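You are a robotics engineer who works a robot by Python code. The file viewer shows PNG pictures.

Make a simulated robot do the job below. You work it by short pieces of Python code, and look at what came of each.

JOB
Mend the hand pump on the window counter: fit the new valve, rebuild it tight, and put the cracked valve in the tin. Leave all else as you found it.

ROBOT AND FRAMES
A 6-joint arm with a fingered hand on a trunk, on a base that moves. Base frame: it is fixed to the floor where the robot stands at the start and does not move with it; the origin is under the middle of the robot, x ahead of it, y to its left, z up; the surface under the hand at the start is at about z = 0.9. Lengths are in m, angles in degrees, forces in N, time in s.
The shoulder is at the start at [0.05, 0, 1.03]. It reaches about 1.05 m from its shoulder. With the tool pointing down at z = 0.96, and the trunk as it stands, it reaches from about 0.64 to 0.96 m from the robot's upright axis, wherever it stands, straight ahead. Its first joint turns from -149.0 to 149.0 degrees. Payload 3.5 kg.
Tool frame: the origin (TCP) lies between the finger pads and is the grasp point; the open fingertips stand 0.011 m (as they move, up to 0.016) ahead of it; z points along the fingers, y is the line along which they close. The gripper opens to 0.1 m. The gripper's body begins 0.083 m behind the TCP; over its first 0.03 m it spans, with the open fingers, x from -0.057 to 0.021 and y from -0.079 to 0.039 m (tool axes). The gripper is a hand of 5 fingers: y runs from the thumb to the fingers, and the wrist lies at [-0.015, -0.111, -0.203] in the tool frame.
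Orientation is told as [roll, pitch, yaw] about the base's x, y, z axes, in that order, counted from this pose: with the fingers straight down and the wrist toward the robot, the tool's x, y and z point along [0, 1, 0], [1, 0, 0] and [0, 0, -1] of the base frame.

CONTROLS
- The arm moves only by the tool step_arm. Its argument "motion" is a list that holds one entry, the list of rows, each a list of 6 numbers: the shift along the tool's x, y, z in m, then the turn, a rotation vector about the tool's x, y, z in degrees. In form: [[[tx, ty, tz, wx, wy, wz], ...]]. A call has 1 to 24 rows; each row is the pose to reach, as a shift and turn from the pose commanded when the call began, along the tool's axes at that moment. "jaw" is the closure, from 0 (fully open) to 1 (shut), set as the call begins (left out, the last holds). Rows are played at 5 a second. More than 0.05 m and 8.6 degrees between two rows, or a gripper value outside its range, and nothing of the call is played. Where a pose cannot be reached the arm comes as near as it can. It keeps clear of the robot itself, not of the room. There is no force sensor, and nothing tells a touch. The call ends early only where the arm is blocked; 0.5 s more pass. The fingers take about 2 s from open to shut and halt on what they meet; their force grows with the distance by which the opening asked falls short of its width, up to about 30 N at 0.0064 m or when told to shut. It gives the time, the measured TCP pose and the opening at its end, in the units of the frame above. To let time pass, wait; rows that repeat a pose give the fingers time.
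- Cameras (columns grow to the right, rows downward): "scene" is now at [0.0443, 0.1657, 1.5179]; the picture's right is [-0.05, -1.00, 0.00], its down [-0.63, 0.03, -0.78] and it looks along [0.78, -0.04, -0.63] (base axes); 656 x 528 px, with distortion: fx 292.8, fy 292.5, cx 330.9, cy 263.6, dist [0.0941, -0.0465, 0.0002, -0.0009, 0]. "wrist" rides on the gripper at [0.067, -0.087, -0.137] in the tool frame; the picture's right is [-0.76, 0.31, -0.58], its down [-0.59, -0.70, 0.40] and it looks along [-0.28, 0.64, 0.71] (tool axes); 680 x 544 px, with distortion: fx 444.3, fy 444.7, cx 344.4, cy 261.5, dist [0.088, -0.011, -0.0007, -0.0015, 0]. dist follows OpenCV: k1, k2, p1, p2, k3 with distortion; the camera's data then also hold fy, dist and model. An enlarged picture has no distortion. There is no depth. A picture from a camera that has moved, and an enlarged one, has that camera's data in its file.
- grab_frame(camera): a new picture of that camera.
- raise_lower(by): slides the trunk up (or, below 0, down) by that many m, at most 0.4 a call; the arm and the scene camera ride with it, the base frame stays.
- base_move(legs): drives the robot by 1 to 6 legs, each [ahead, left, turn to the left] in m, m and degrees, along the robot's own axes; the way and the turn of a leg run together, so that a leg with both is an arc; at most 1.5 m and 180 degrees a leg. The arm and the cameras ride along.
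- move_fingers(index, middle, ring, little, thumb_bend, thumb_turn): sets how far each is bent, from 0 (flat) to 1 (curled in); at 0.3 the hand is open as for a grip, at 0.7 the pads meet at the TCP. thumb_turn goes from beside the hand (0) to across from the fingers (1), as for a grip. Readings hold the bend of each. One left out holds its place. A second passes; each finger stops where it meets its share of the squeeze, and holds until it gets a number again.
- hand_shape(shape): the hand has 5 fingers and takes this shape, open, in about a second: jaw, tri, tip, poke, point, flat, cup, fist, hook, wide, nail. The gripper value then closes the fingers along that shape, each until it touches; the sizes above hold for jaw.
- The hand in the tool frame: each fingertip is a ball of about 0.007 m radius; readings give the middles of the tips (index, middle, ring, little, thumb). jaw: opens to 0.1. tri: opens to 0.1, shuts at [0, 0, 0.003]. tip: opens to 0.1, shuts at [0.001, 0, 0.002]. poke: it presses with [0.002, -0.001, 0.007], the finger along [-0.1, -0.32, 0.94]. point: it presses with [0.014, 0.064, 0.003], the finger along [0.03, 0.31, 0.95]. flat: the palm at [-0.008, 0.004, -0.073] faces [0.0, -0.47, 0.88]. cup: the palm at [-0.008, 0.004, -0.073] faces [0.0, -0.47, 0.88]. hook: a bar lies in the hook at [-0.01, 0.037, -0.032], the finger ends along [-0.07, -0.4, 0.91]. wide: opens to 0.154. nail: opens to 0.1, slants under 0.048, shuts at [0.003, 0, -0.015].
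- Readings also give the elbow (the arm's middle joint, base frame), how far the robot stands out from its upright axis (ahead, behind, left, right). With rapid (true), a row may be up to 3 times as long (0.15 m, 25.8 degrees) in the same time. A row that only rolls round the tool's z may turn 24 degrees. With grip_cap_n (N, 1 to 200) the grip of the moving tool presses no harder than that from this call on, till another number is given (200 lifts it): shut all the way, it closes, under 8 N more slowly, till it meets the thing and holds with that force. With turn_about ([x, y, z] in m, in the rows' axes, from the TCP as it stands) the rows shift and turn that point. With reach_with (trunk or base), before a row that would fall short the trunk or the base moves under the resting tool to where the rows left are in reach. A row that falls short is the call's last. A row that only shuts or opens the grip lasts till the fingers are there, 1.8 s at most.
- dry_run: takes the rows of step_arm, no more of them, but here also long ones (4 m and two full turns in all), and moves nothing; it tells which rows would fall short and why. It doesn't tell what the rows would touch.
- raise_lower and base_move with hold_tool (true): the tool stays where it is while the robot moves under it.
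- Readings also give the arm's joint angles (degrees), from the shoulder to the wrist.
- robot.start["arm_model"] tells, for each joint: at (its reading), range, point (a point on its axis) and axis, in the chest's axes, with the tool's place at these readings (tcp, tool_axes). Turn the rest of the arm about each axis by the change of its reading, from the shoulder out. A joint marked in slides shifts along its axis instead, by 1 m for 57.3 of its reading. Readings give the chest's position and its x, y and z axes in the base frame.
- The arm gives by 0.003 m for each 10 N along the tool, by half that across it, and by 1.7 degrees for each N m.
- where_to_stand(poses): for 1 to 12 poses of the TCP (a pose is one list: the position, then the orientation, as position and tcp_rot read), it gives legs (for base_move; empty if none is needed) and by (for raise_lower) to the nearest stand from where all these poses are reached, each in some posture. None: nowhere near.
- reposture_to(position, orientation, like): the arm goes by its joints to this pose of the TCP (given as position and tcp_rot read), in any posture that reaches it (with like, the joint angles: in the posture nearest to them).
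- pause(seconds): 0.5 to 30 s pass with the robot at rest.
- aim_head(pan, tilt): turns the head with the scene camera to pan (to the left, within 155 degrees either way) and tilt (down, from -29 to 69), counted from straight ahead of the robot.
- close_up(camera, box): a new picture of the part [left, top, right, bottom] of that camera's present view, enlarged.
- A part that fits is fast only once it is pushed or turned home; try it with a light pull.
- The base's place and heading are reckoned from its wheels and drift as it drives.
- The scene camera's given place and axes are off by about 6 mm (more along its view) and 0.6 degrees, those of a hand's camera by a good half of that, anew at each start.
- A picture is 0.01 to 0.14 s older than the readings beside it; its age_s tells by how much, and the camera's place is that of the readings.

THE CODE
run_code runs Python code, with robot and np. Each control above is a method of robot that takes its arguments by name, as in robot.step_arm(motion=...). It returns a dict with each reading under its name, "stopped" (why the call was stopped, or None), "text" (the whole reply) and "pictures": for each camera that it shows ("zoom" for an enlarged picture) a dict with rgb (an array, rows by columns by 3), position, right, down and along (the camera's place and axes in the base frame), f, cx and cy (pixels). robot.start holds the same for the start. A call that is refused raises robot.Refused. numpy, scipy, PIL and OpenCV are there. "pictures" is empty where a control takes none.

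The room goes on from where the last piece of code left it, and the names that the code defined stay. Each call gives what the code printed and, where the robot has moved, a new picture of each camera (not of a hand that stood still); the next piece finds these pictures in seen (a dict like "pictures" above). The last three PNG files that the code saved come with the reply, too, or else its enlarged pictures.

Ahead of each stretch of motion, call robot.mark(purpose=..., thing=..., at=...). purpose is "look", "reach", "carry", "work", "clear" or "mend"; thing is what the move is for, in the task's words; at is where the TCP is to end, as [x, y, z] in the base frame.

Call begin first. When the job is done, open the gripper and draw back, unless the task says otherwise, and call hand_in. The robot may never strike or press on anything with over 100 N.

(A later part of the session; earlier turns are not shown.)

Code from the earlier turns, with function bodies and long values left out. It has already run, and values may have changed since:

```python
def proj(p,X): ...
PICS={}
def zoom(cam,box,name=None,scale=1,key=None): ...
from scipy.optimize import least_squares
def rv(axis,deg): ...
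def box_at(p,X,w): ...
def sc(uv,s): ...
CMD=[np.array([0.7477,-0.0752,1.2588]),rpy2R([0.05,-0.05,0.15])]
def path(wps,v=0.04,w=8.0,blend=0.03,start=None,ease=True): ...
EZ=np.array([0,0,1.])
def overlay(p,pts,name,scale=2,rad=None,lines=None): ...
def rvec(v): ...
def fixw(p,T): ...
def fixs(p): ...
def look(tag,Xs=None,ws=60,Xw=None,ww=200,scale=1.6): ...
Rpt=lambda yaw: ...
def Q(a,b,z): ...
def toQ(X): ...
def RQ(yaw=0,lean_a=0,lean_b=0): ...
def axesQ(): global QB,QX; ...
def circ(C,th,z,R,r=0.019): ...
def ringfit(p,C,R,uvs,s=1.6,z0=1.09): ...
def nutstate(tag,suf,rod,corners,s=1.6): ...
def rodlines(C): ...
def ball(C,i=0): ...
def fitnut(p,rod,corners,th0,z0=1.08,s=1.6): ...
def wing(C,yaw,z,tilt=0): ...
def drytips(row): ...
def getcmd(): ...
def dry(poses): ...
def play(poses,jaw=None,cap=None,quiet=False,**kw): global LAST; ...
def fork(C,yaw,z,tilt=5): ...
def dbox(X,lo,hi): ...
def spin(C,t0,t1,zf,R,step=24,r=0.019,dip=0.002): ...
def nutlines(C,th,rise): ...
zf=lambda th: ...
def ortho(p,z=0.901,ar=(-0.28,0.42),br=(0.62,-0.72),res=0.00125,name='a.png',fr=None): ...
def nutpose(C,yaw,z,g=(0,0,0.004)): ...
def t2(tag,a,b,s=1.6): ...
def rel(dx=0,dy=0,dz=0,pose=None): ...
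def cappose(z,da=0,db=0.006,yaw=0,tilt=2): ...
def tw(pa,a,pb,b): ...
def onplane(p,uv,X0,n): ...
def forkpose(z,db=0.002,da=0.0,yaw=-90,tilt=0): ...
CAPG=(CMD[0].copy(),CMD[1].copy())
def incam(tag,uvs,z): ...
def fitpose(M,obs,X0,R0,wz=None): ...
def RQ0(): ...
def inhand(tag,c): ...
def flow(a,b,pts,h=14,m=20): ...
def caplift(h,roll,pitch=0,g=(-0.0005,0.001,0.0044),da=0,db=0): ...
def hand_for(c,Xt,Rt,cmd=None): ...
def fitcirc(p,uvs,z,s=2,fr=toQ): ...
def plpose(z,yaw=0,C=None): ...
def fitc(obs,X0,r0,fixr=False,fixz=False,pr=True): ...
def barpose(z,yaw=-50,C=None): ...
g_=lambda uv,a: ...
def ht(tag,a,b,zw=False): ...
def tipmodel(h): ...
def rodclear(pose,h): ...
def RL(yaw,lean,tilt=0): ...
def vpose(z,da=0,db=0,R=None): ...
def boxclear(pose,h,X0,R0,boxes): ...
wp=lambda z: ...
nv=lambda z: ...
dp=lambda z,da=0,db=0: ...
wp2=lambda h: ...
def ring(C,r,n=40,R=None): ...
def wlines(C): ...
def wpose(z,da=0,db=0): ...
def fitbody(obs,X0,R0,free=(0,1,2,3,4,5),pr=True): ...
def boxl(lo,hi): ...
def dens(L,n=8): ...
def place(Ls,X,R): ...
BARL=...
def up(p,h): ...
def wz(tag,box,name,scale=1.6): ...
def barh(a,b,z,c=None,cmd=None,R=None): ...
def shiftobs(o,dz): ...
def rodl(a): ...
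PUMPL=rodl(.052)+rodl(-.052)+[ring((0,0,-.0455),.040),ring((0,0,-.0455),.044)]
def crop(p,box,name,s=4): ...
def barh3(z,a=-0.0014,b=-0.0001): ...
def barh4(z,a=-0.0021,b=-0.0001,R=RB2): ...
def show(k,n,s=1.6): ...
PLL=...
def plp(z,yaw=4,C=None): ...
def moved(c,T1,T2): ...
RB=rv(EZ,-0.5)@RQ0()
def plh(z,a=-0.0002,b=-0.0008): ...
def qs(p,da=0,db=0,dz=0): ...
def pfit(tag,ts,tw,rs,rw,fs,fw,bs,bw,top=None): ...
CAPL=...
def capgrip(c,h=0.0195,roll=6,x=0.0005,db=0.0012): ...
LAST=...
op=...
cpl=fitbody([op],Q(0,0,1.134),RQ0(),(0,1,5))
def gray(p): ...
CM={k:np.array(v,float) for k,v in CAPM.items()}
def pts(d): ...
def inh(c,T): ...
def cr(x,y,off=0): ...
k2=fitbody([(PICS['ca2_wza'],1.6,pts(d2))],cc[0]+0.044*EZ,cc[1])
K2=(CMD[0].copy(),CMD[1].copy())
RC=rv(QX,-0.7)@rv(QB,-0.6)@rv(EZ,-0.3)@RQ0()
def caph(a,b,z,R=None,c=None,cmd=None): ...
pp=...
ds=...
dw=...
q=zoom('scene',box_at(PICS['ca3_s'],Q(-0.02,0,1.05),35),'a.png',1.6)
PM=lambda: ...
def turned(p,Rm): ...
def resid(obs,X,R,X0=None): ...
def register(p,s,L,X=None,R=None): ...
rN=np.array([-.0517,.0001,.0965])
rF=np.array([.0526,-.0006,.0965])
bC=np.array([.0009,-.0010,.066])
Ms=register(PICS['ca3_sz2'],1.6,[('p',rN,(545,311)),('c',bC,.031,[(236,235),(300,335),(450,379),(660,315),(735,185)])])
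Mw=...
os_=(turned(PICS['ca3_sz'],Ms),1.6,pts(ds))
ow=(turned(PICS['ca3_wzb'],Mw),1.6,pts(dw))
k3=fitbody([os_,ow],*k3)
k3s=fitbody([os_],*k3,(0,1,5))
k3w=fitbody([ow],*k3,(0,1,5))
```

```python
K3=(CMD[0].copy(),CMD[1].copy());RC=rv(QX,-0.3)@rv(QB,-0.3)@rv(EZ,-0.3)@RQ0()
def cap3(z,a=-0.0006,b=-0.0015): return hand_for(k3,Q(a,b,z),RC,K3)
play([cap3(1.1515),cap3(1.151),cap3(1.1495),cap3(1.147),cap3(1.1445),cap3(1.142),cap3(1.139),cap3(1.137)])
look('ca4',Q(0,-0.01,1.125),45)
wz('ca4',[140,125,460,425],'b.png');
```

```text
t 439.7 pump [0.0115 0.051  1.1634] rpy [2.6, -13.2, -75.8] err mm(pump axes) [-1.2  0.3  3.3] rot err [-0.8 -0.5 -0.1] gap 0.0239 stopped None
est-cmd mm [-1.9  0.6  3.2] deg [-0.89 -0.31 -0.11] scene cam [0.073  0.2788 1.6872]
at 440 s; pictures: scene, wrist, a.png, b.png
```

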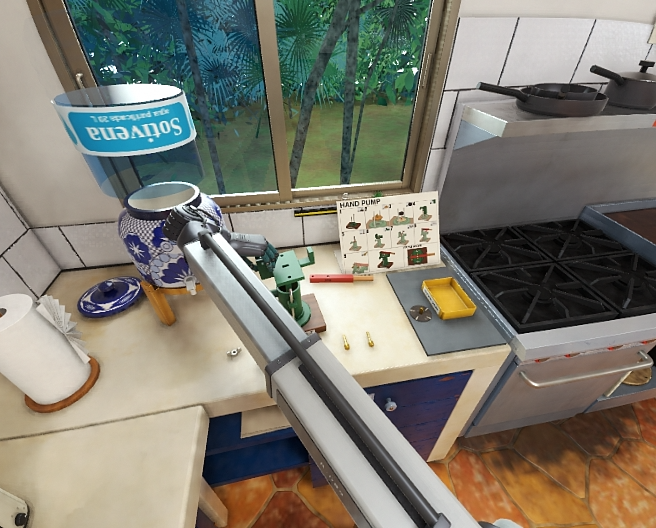

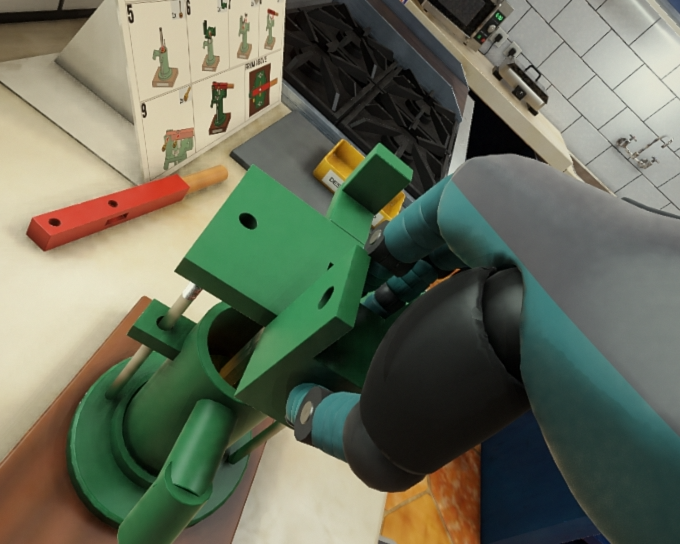

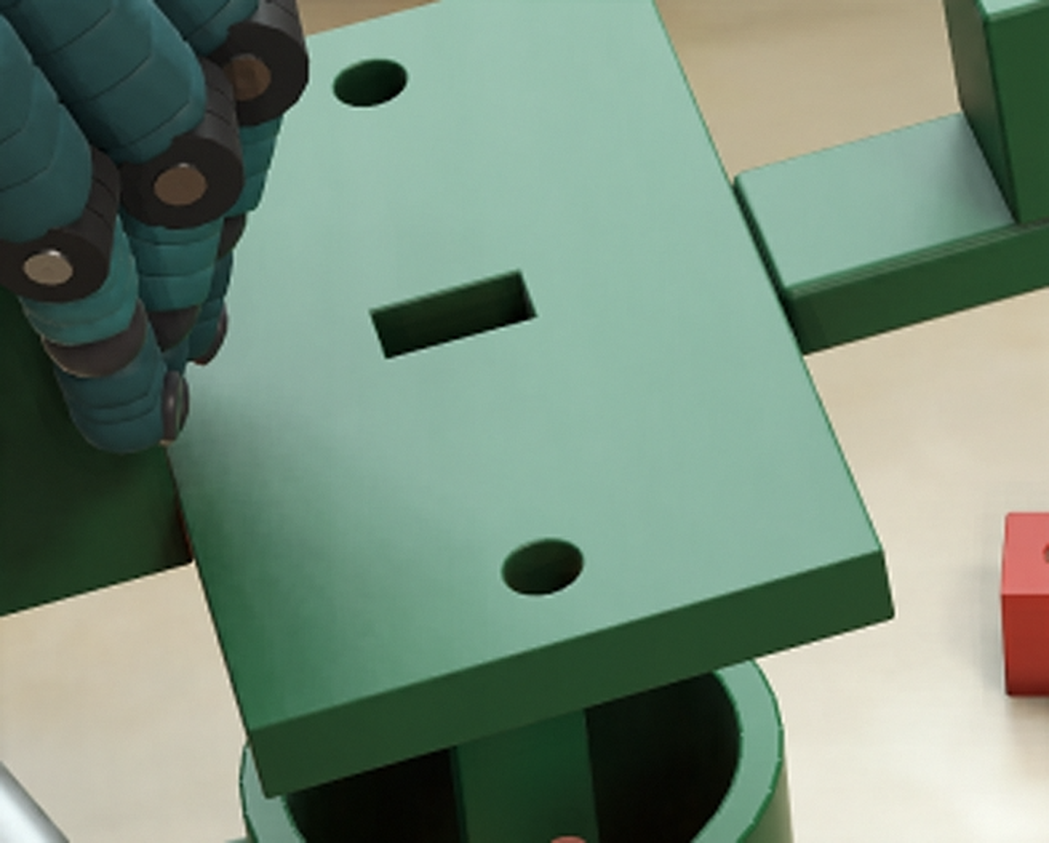

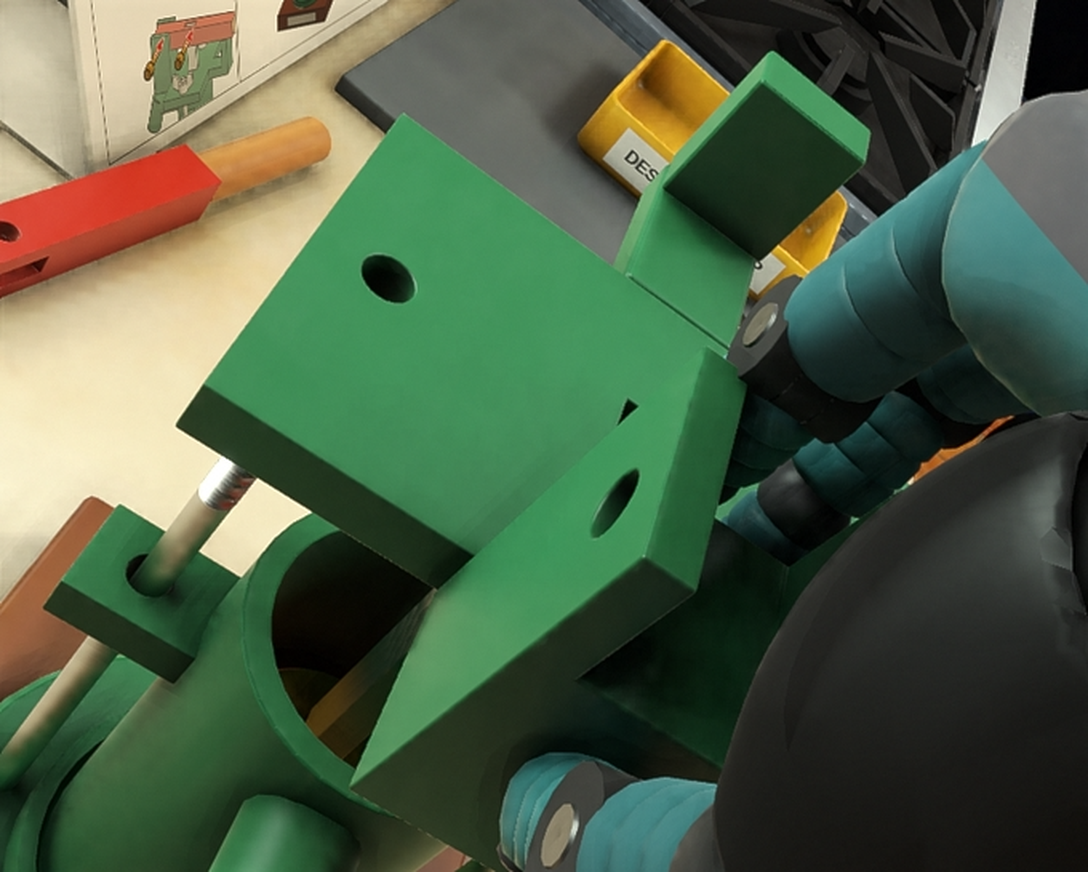

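```python
q=zoom('scene',box_at(PICS['ca4_s'],Q(-0.02,0,1.05),35),'a.png',1.6);PICS['ca4_sz2']=dict(fixs(q),raw=q)
overlay(PICS['ca4_sz2'],[],'a.png',1.6,lines=PM());overlay(PICS['ca4_wzb'],[],'b.png',1.6,lines=PM())
wz('ca4',[190,290,310,410],'c.png');
ds4=dict(NR=(882,545),NRb=(895,616),NL=(249,732),NLb=(268,797),HF=(370,82),HN=(542,567),sFL=(370,311),sFR=(521,270),sNL=(386,359),sNR=(537,317),pNI=(984,19))
dw4=dict(FR=(403,113),FL=(205,383),FLb=(176,426),HF=(388,279),kOF=(643,556),kOFb=(350,783),kIF=(705,348),pFO=(772,50),pNI=(865,163),kIFb=(437,589))
k4=fitbody([(PICS['ca4_sz'],1.6,pts(ds4)),(PICS['ca4_wzb'],1.6,pts(dw4))],*k3)
```

```text
Q [-0.0021 -0.0011  1.1459] P [ 0.0203 -0.0091  1.1459] rot about a,b,z (Q) [-4.81  0.3   0.76] res mm max/rms 2.41 0.67
at 440 s; pictures: a.png, b.png, c.png
```

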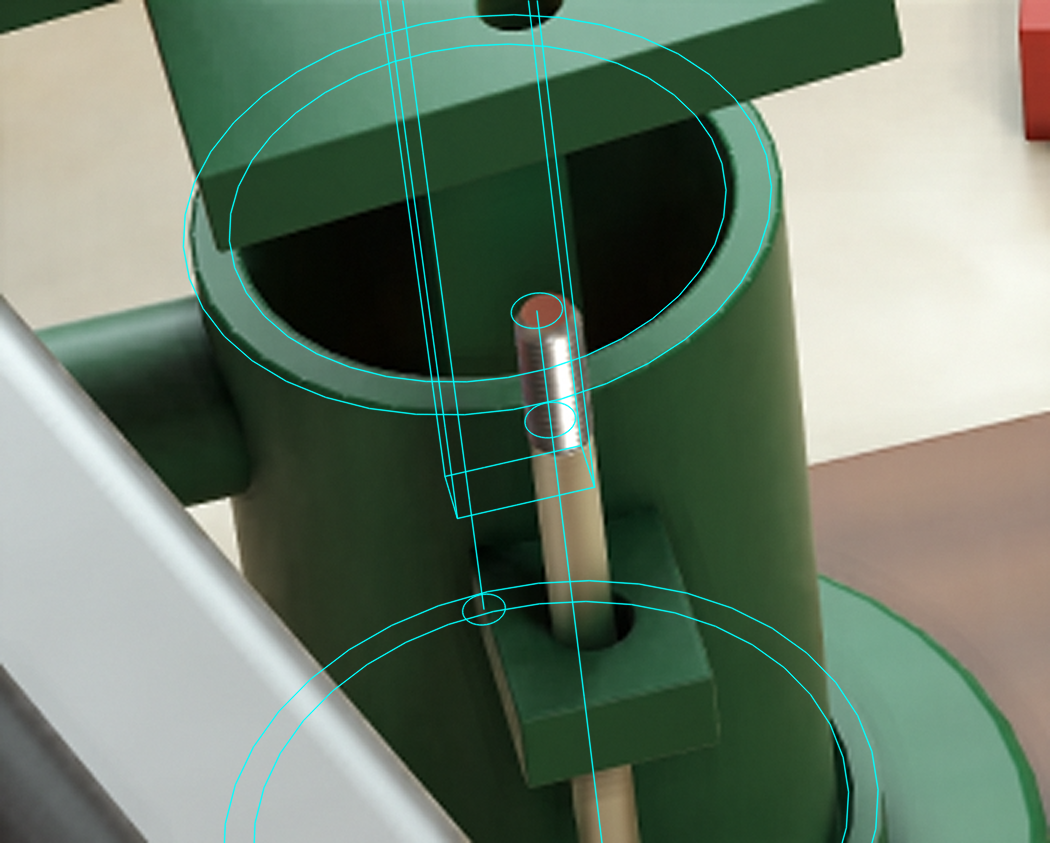

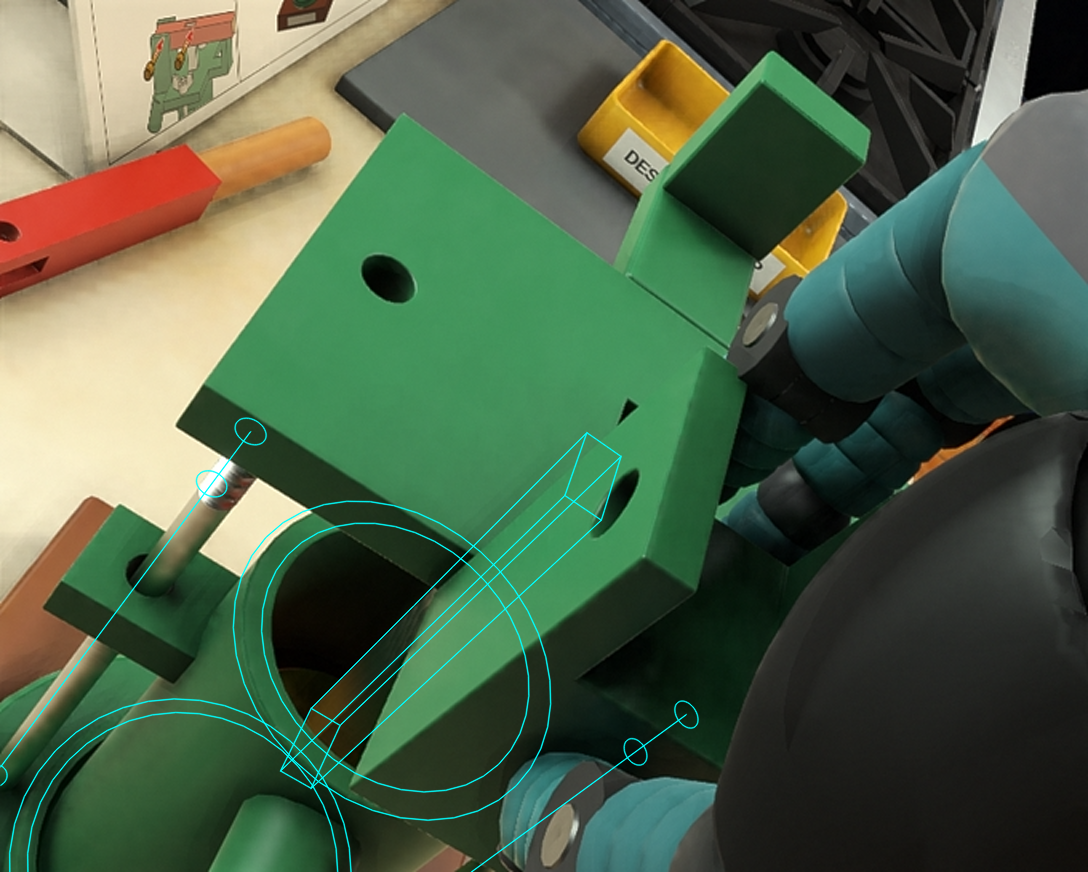

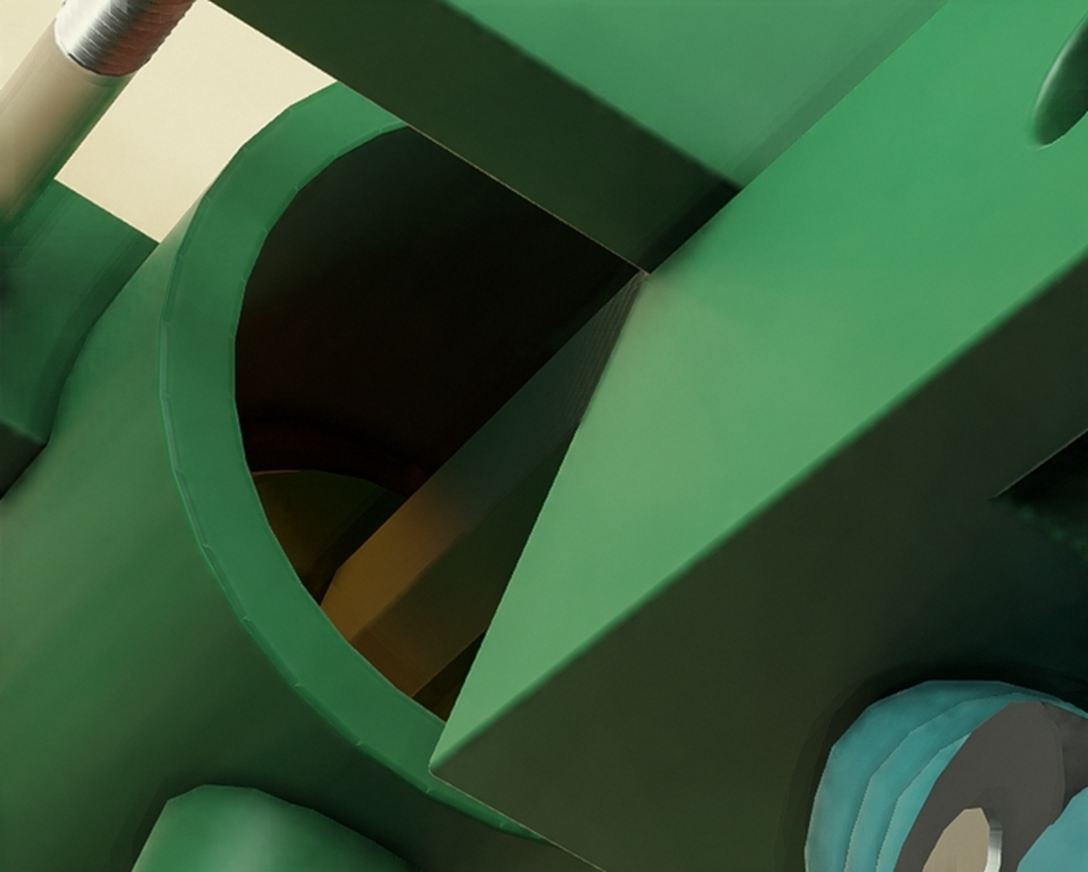

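```python
Ms=register(PICS['ca4_sz2'],1.6,[('p',rN,(542,310)),('c',bC,.031,[(240,265),(300,335),(450,379),(660,315),(735,185)])])
Mw=register(PICS['ca4_wzc'],1.6,[('l',rF,rF-[0,0,.15],[(92,57),(20,162)]),('c',bC,.031,[(235,370),(267,235),(340,158),(400,128),(265,510),(350,643),(440,715)]),('c',bC,.0367,[(161,330),(200,200),(290,108)])])
os_=(turned(PICS['ca4_sz'],Ms),1.6,pts(ds4));ow=(turned(PICS['ca4_wzb'],Mw),1.6,pts(dw4))
k4=fitbody([os_,ow],*k4);k4s=fitbody([os_],*k4,(0,1,5));k4w=fitbody([ow],*k4,(0,1,5))
for c in (k4,k4s,k4w): print('slot mouth',toQ(c[0]+c[1]@[0,0,-.012]))
Wc=turned(PICS['ca4_wzc'],Mw);S2=turned(PICS['ca4_sz2'],Ms)
opw=(Wc,1.6,[('l',(.0038,-.0087,0),(.0038,-.0087,-.11),[(340,567),(480,430),(640,272)]),('l',(-.0038,.0087,0),(-.0038,.0087,-.11),[(416,693),(483,637)])])
fitbody([opw,(PICS['ca0_sz'],1.6,op[2])],*cpl,(0,1,2))
overlay(Wc,[],'a.png',1.6,lines=PM()+place(CAPL,*k4));overlay(turned(PICS['ca4_sz'],Ms),[],'b.png',1.6,lines=place(PLL[:6],*cpl)+place(CAPL,*k4))
```

```text
camera turn [-0.018 -0.057] res 0.3
camera turn [ 0.155 -0.457] res 1.55
Q [-0.0005 -0.0006  1.145 ] P [ 0.0218 -0.0084  1.145 ] rot about a,b,z (Q) [-4.48 -0.13  0.82] res mm max/rms 1.66 0.51
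Q [-0.     -0.0006  1.145 ] P [ 0.0223 -0.0084  1.145 ] rot about a,b,z (Q) [-4.48 -0.14  0.87] res mm max/rms 1.18 0.38
Q [-0.0007 -0.0004  1.145 ] P [ 0.0216 -0.0083  1.145 ] rot about a,b,z (Q) [-4.48 -0.13  0.63] res mm max/rms 1.34 0.54
slot mouth [-0.0004 -0.0015  1.133 ]
slot mouth [ 0.     -0.0016  1.133 ]
slot mouth [-0.0007 -0.0014  1.133 ]
Q [ 0.001  -0.0018  1.1326] P [ 0.0234 -0.0094  1.1326] rot about a,b,z (Q) [ 0.    0.   -0.09] res mm max/rms 0.53 0.22
at 440 s; pictures: a.png, b.png
```

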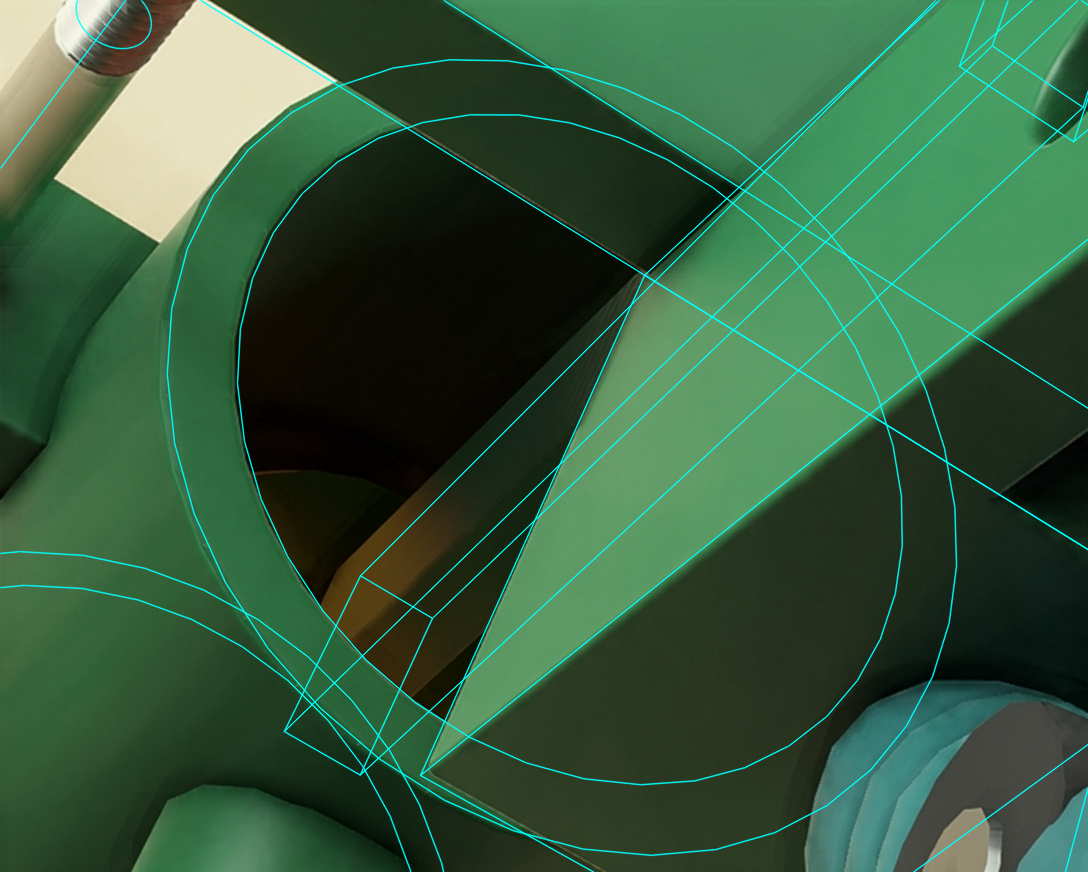

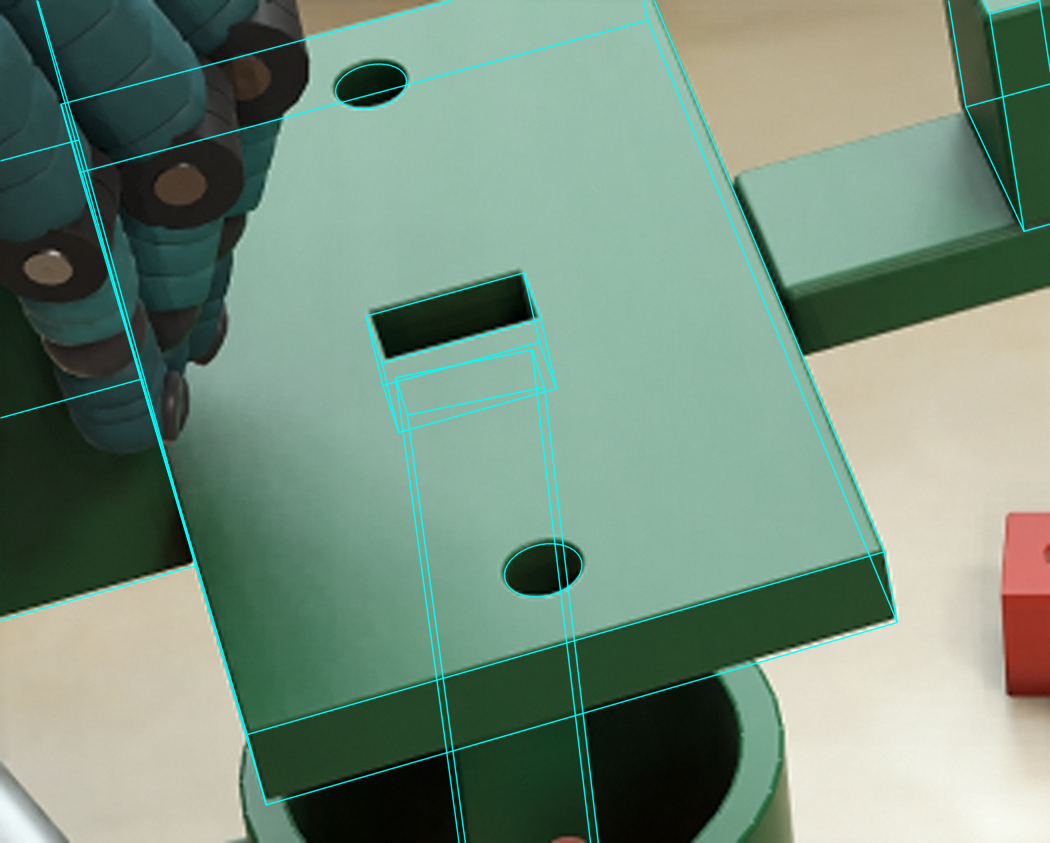

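```python
robot.mark(purpose='mend',thing='cap',at=[float(x) for x in cap3(1.149)[0]])
play([cap3(1.141),cap3(1.145),cap3(1.1485),cap3(1.150,0.0004),cap3(1.1495,0.0008),cap3(1.149,0.0008)])
look('ca5',Q(0,-0.02,1.135),45)
wz('ca5',[140,125,460,425],'b.png');wz('ca5',[190,290,310,410],'c.png');
```

```text
t 441.7 pump [0.0148 0.0505 1.1732] rpy [2.3, -12.3, -75.8] err mm(pump axes) [ 0.7 -0.4  1.1] rot err [-0.   0.  -0.2] gap 0.0238 stopped None
est-cmd mm [-0.6  0.2  0.6] deg [-0.03  0.05 -0.1 ] scene cam [0.0745 0.2789 1.687 ]
at 442 s; pictures: scene, wrist, a.png, b.png, c.png
```

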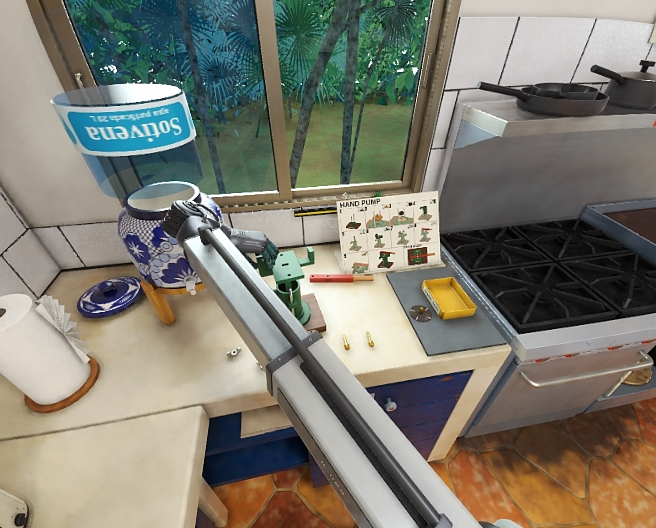

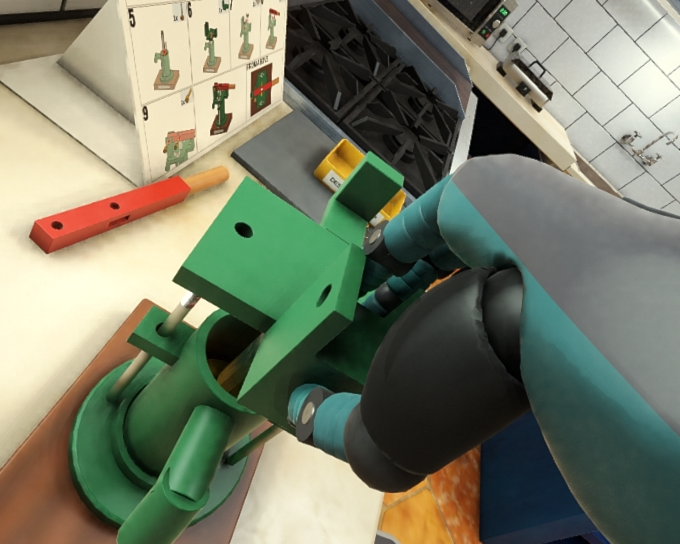

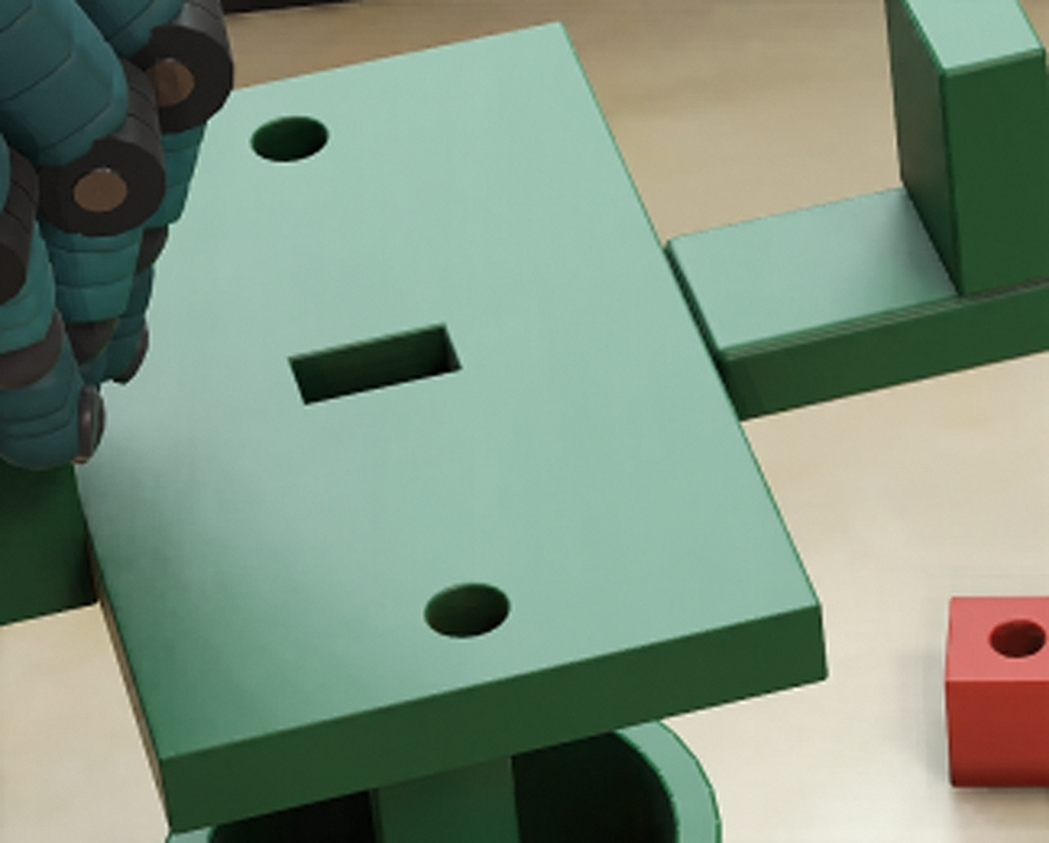

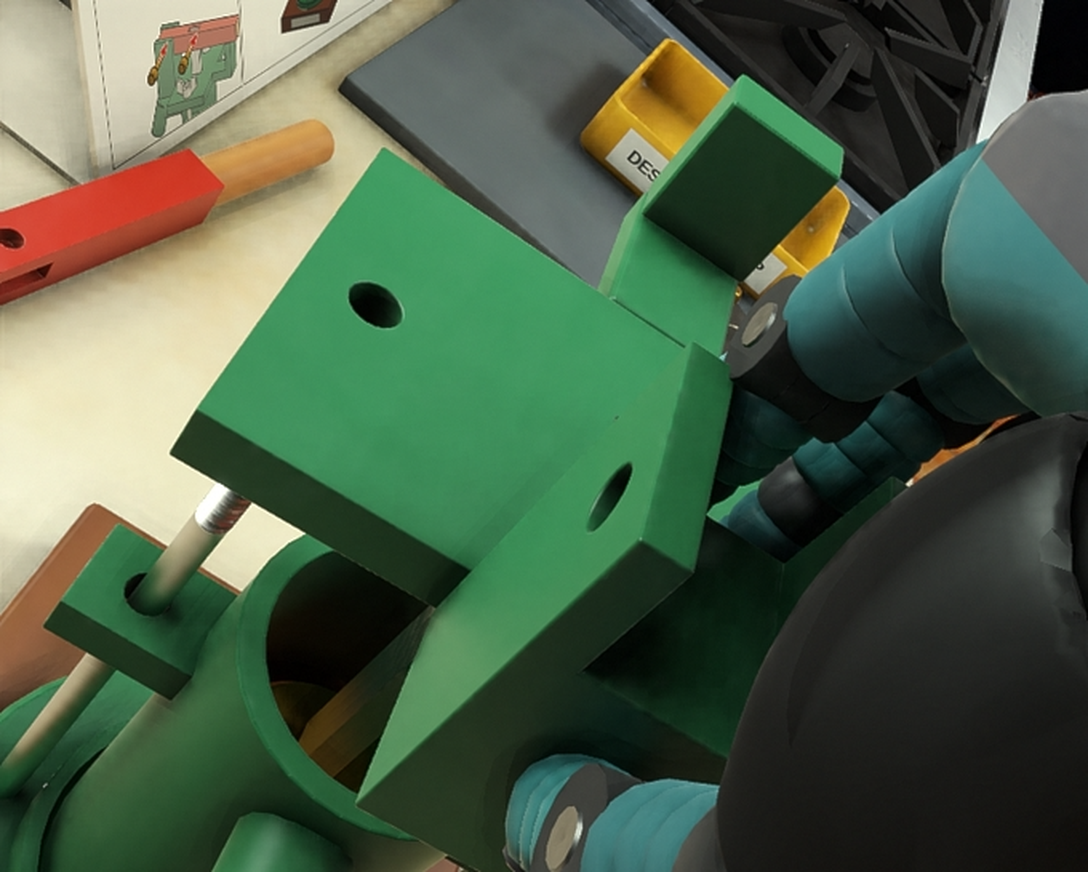

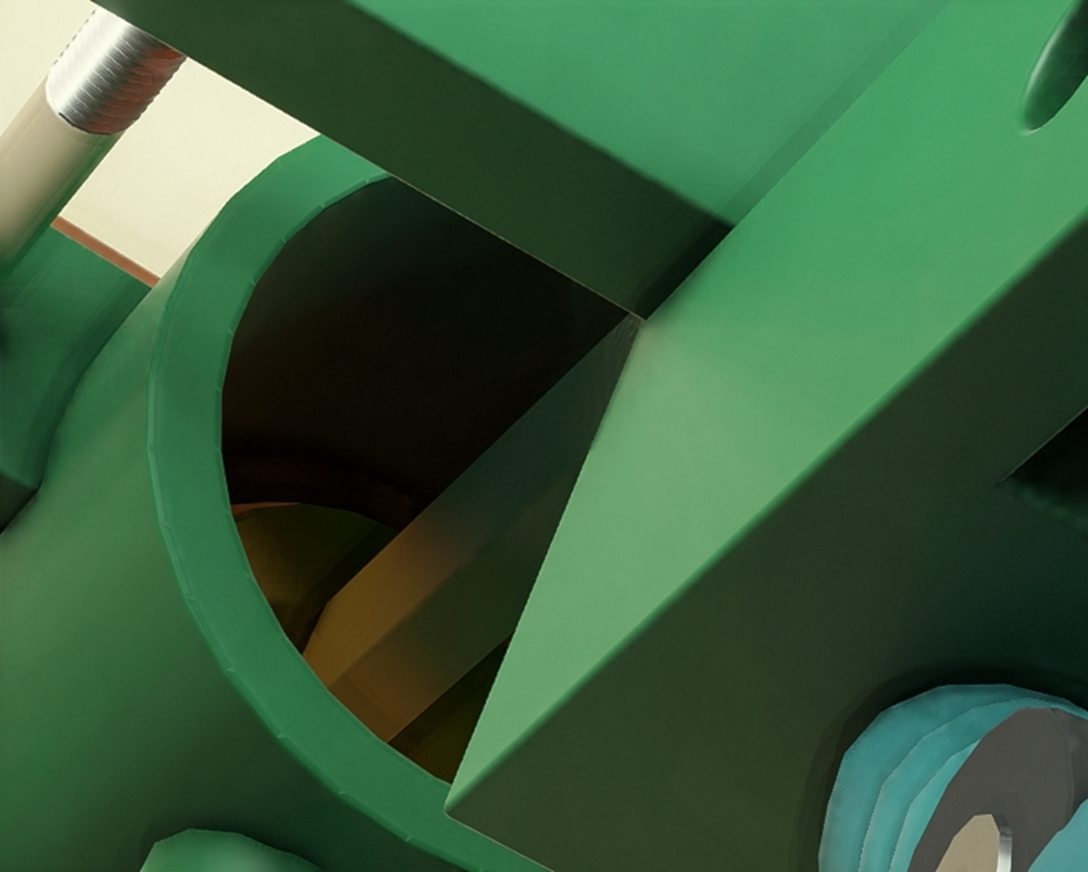

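```python
q=zoom('scene',box_at(PICS['ca5_s'],Q(-0.02,0,1.05),35),'a.png',1.6);PICS['ca5_sz2']=dict(fixs(q),raw=q)
ds5=dict(FR=(561,22),NR=(820,603),NRb=(828,679),NL=(159,759),NLb=(171,833),HF=(289,138),HN=(467,610),sFL=(288,357),sFR=(444,323),sNL=(304,405),sNR=(462,369),pNI=(944,71))
dw5=dict(FR=(384,147),FL=(198,409),FLb=(170,453),HF=(375,305),kOF=(640,538),kOFb=(356,803),kIF=(691,342),pFO=(743,74),pNI=(840,178),kIFb=(435,607))
Ms=register(PICS['ca3_sz2'],1.6,[('p',rN,(545,311)),('c',bC,.031,[(236,235),(300,335),(450,379),(660,315),(735,185)])])
Mw=register(PICS['ca5_wzc'],1.6,[('l',rF,rF-[0,0,.15],[(84,114),(20,202)]),('c',bC,.031,[(221,420),(255,285),(328,207),(388,178),(250,565),(335,695),(425,768)]),('c',bC,.0367,[(147,385),(188,252),(280,158)])])
os_=(turned(PICS['ca5_sz'],Ms),1.6,pts(ds5));ow=(turned(PICS['ca5_wzb'],Mw),1.6,pts(dw5))
k5=fitbody([os_,ow],*k3);k5s=fitbody([os_],*k5,(0,1,5));k5w=fitbody([ow],*k5,(0,1,5))
for c in (k5,k5s,k5w): print('slot mouth',toQ(c[0]+c[1]@[0,0,-.012]))
Wc=turned(PICS['ca5_wzc'],Mw)
opw=(Wc,1.6,[('l',(.0038,-.0087,0),(.0038,-.0087,-.11),[(330,602),(480,454),(628,313)]),('l',(-.0038,.0087,0),(-.0038,.0087,-.11),[(390,740),(503,642)])])
fitbody([opw,(PICS['ca0_sz'],1.6,op[2])],*cpl,(0,1,2))
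overlay(turned(PICS['ca5_sz2'],Ms),[],'a.png',1.6,lines=PM())
```

```text
camera turn [-0.017 -0.066] res 0.33
camera turn [ 0.12  -0.476] res 1.41
Q [ 0.001  -0.0002  1.149 ] P [ 0.0232 -0.0079  1.149 ] rot about a,b,z (Q) [-0.39  1.92  1.08] res mm max/rms 0.83 0.32
Q [ 0.0011 -0.0002  1.149 ] P [ 0.0233 -0.0078  1.149 ] rot about a,b,z (Q) [-0.39  1.92  1.13] res mm max/rms 0.73 0.28
Q [ 0.0009 -0.0003  1.149 ] P [ 0.0232 -0.008   1.149 ] rot about a,b,z (Q) [-0.39  1.92  1.05] res mm max/rms 0.78 0.34
slot mouth [ 0.0006 -0.0003  1.137 ]
slot mouth [ 0.0007 -0.0003  1.137 ]
slot mouth [ 0.0005 -0.0004  1.137 ]
Q [ 0.0008 -0.0018  1.1327] P [ 0.0233 -0.0095  1.1327] rot about a,b,z (Q) [ 0.    0.   -0.09] res mm max/rms 0.53 0.21
at 442 s; pictures: a.png
```

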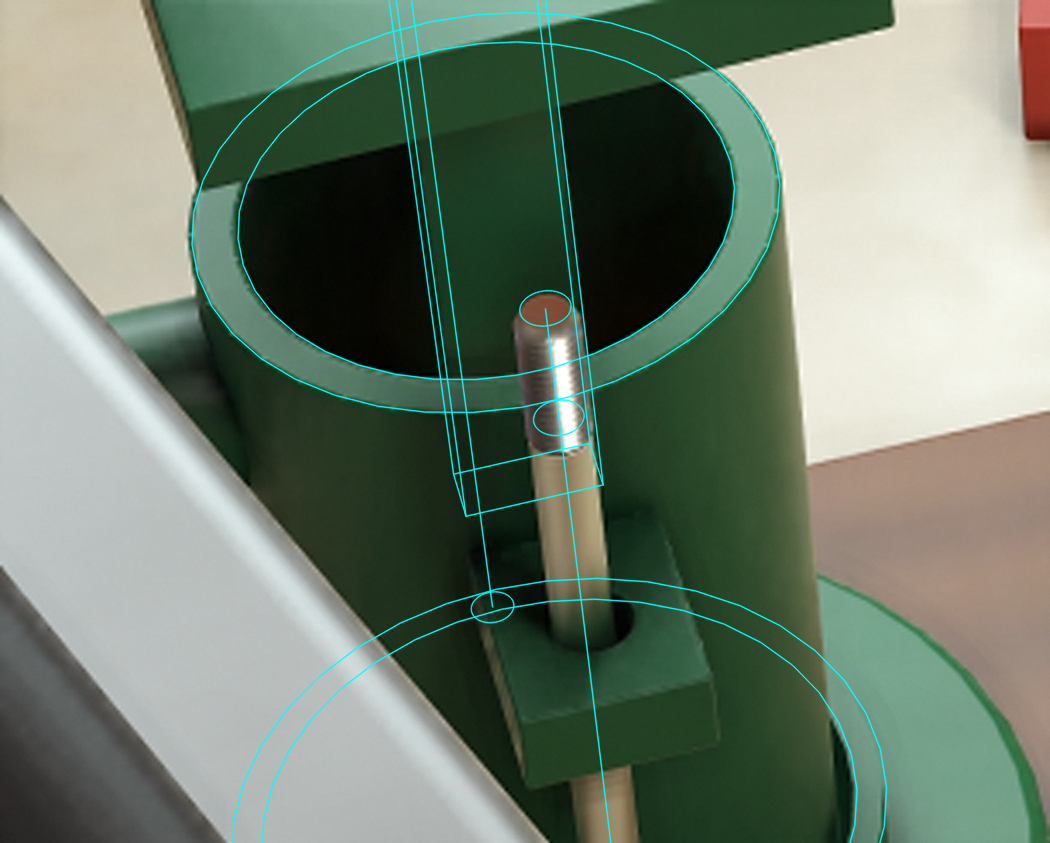

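```python
robot.mark(purpose='carry',thing='cap',at=[float(x) for x in CAPG[0]])
p0=(CMD[0].copy(),CMD[1].copy());K5=p0
play([qs(p0,0.0005,-0.0012,-d) for d in (0.0005,0.002,0.004,0.006,0.008,0.010,0.012)])
look('ca6',Q(0,-0.02,1.125),45)
wz('ca6',[140,125,460,425],'b.png');
```

```text
t 443.6 pump [0.0142 0.0498 1.1592] rpy [2.3, -12.3, -75.8] err mm(pump axes) [-0.5 -0.  -0.9] rot err [-0.   0.  -0.2] gap 0.0245 stopped None
est-cmd mm [-0.3  0.3 -0.5] deg [-0.07  0.05 -0.14] scene cam [0.0745 0.2789 1.687 ]
at 444 s; pictures: scene, wrist, a.png, b.png
```

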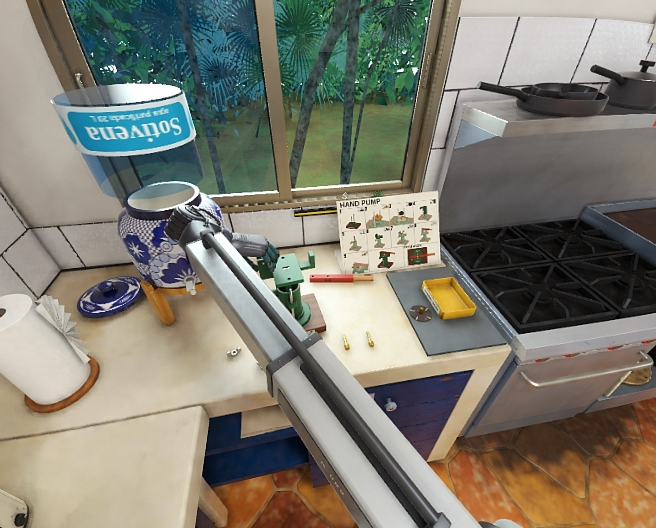

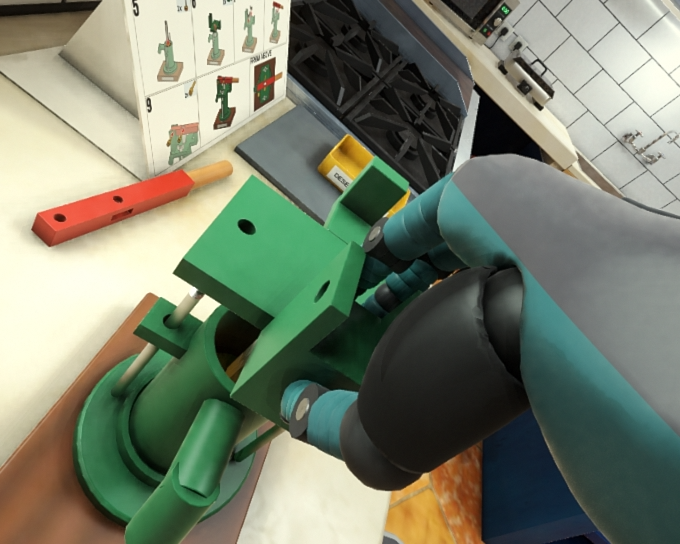

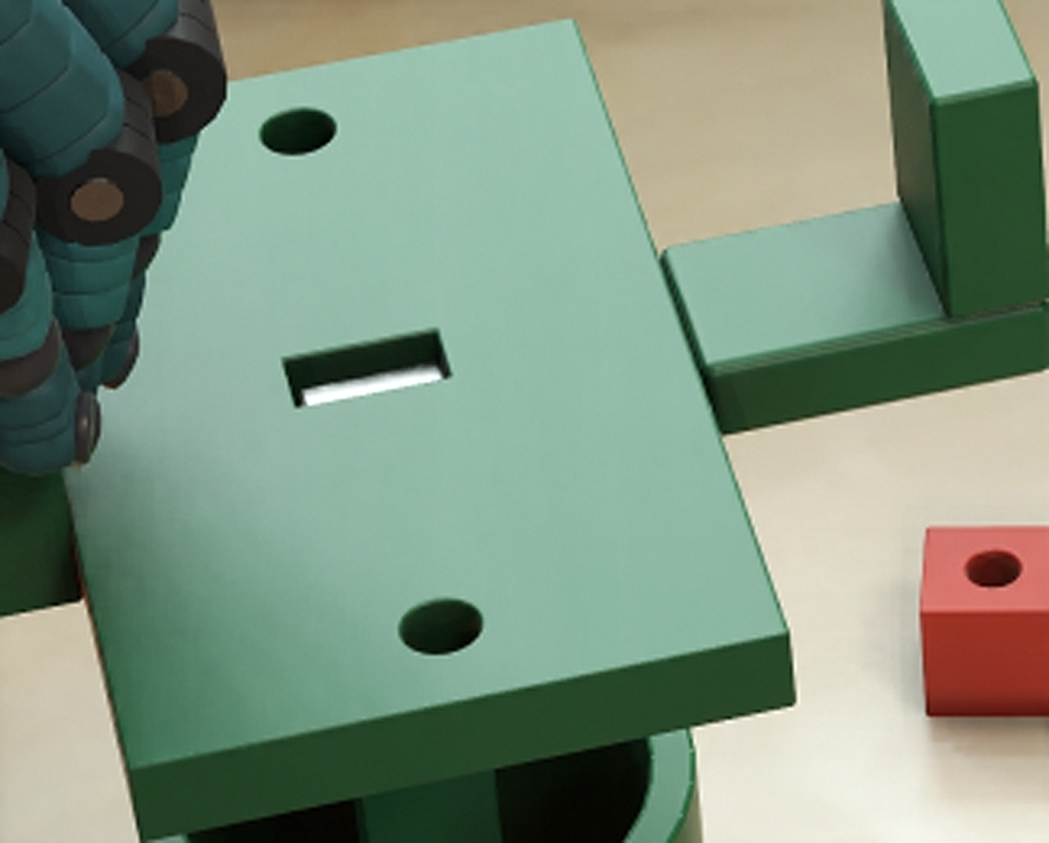

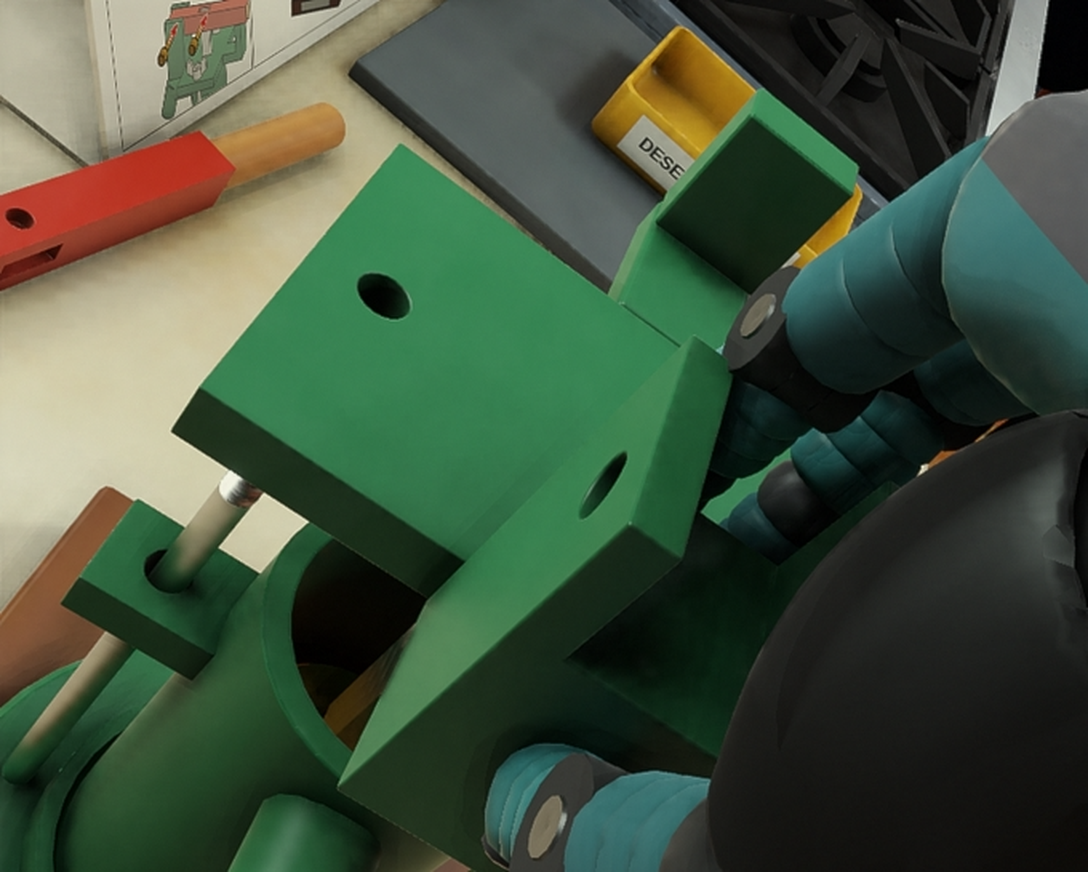

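```python
ds6=dict(FR=(573,18),NR=(789,631),NRb=(796,704),NL=(131,769),NLb=(142,841),HF=(297,131),HN=(441,626),sFL=(281,357),sFR=(438,328),sNL=(296,408),sNR=(452,377),pNI=(934,100),pNO=(1036,81))
dw6=dict(FR=(401,143),FL=(200,389),FLb=(171,431),HF=(384,296),kOF=(630,523),kOFb=(338,788),kIF=(694,335),pFO=(762,89),pNI=(852,196),kIFb=(427,598))
os_=(turned(PICS['ca6_sz'],Ms),1.6,pts(ds6));ow=(turned(PICS['ca6_wzb'],Mw),1.6,pts(dw6))
k6=fitbody([os_,ow],*k5);K6=(CMD[0].copy(),CMD[1].copy())
RC=rv(QX,-0.2)@rv(QB,-0.3)@rv(EZ,-0.4)@RQ0()
def cap6(z,a=0.0005,b=-0.0005): return hand_for(k6,Q(a,b,z),RC,K6)
play(path([cap6(1.1135)],v=0.006,w=1.0))
look('ca7',Q(-0.01,-0.02,1.10),45)
wz('ca7',[140,125,460,425],'b.png');
```

```text
Q [ 0.0016 -0.0011  1.1361] P [ 0.0239 -0.0087  1.1361] rot about a,b,z (Q) [-0.39  0.72 -1.36] res mm max/rms 1.38 0.42
t 445.3 pump [0.0116 0.0517 1.137 ] rpy [3.1, -12.1, -75.1] err mm(pump axes) [-0.7  1.7 -0.7] rot err [-0.1  0.2 -0.3] gap 0.0243 stopped None
est-cmd mm [-1.1  1.7 -0.4] deg [-0.06  0.21 -0.19] scene cam [0.0745 0.2788 1.687 ]
at 445 s; pictures: scene, wrist, a.png, b.png
```

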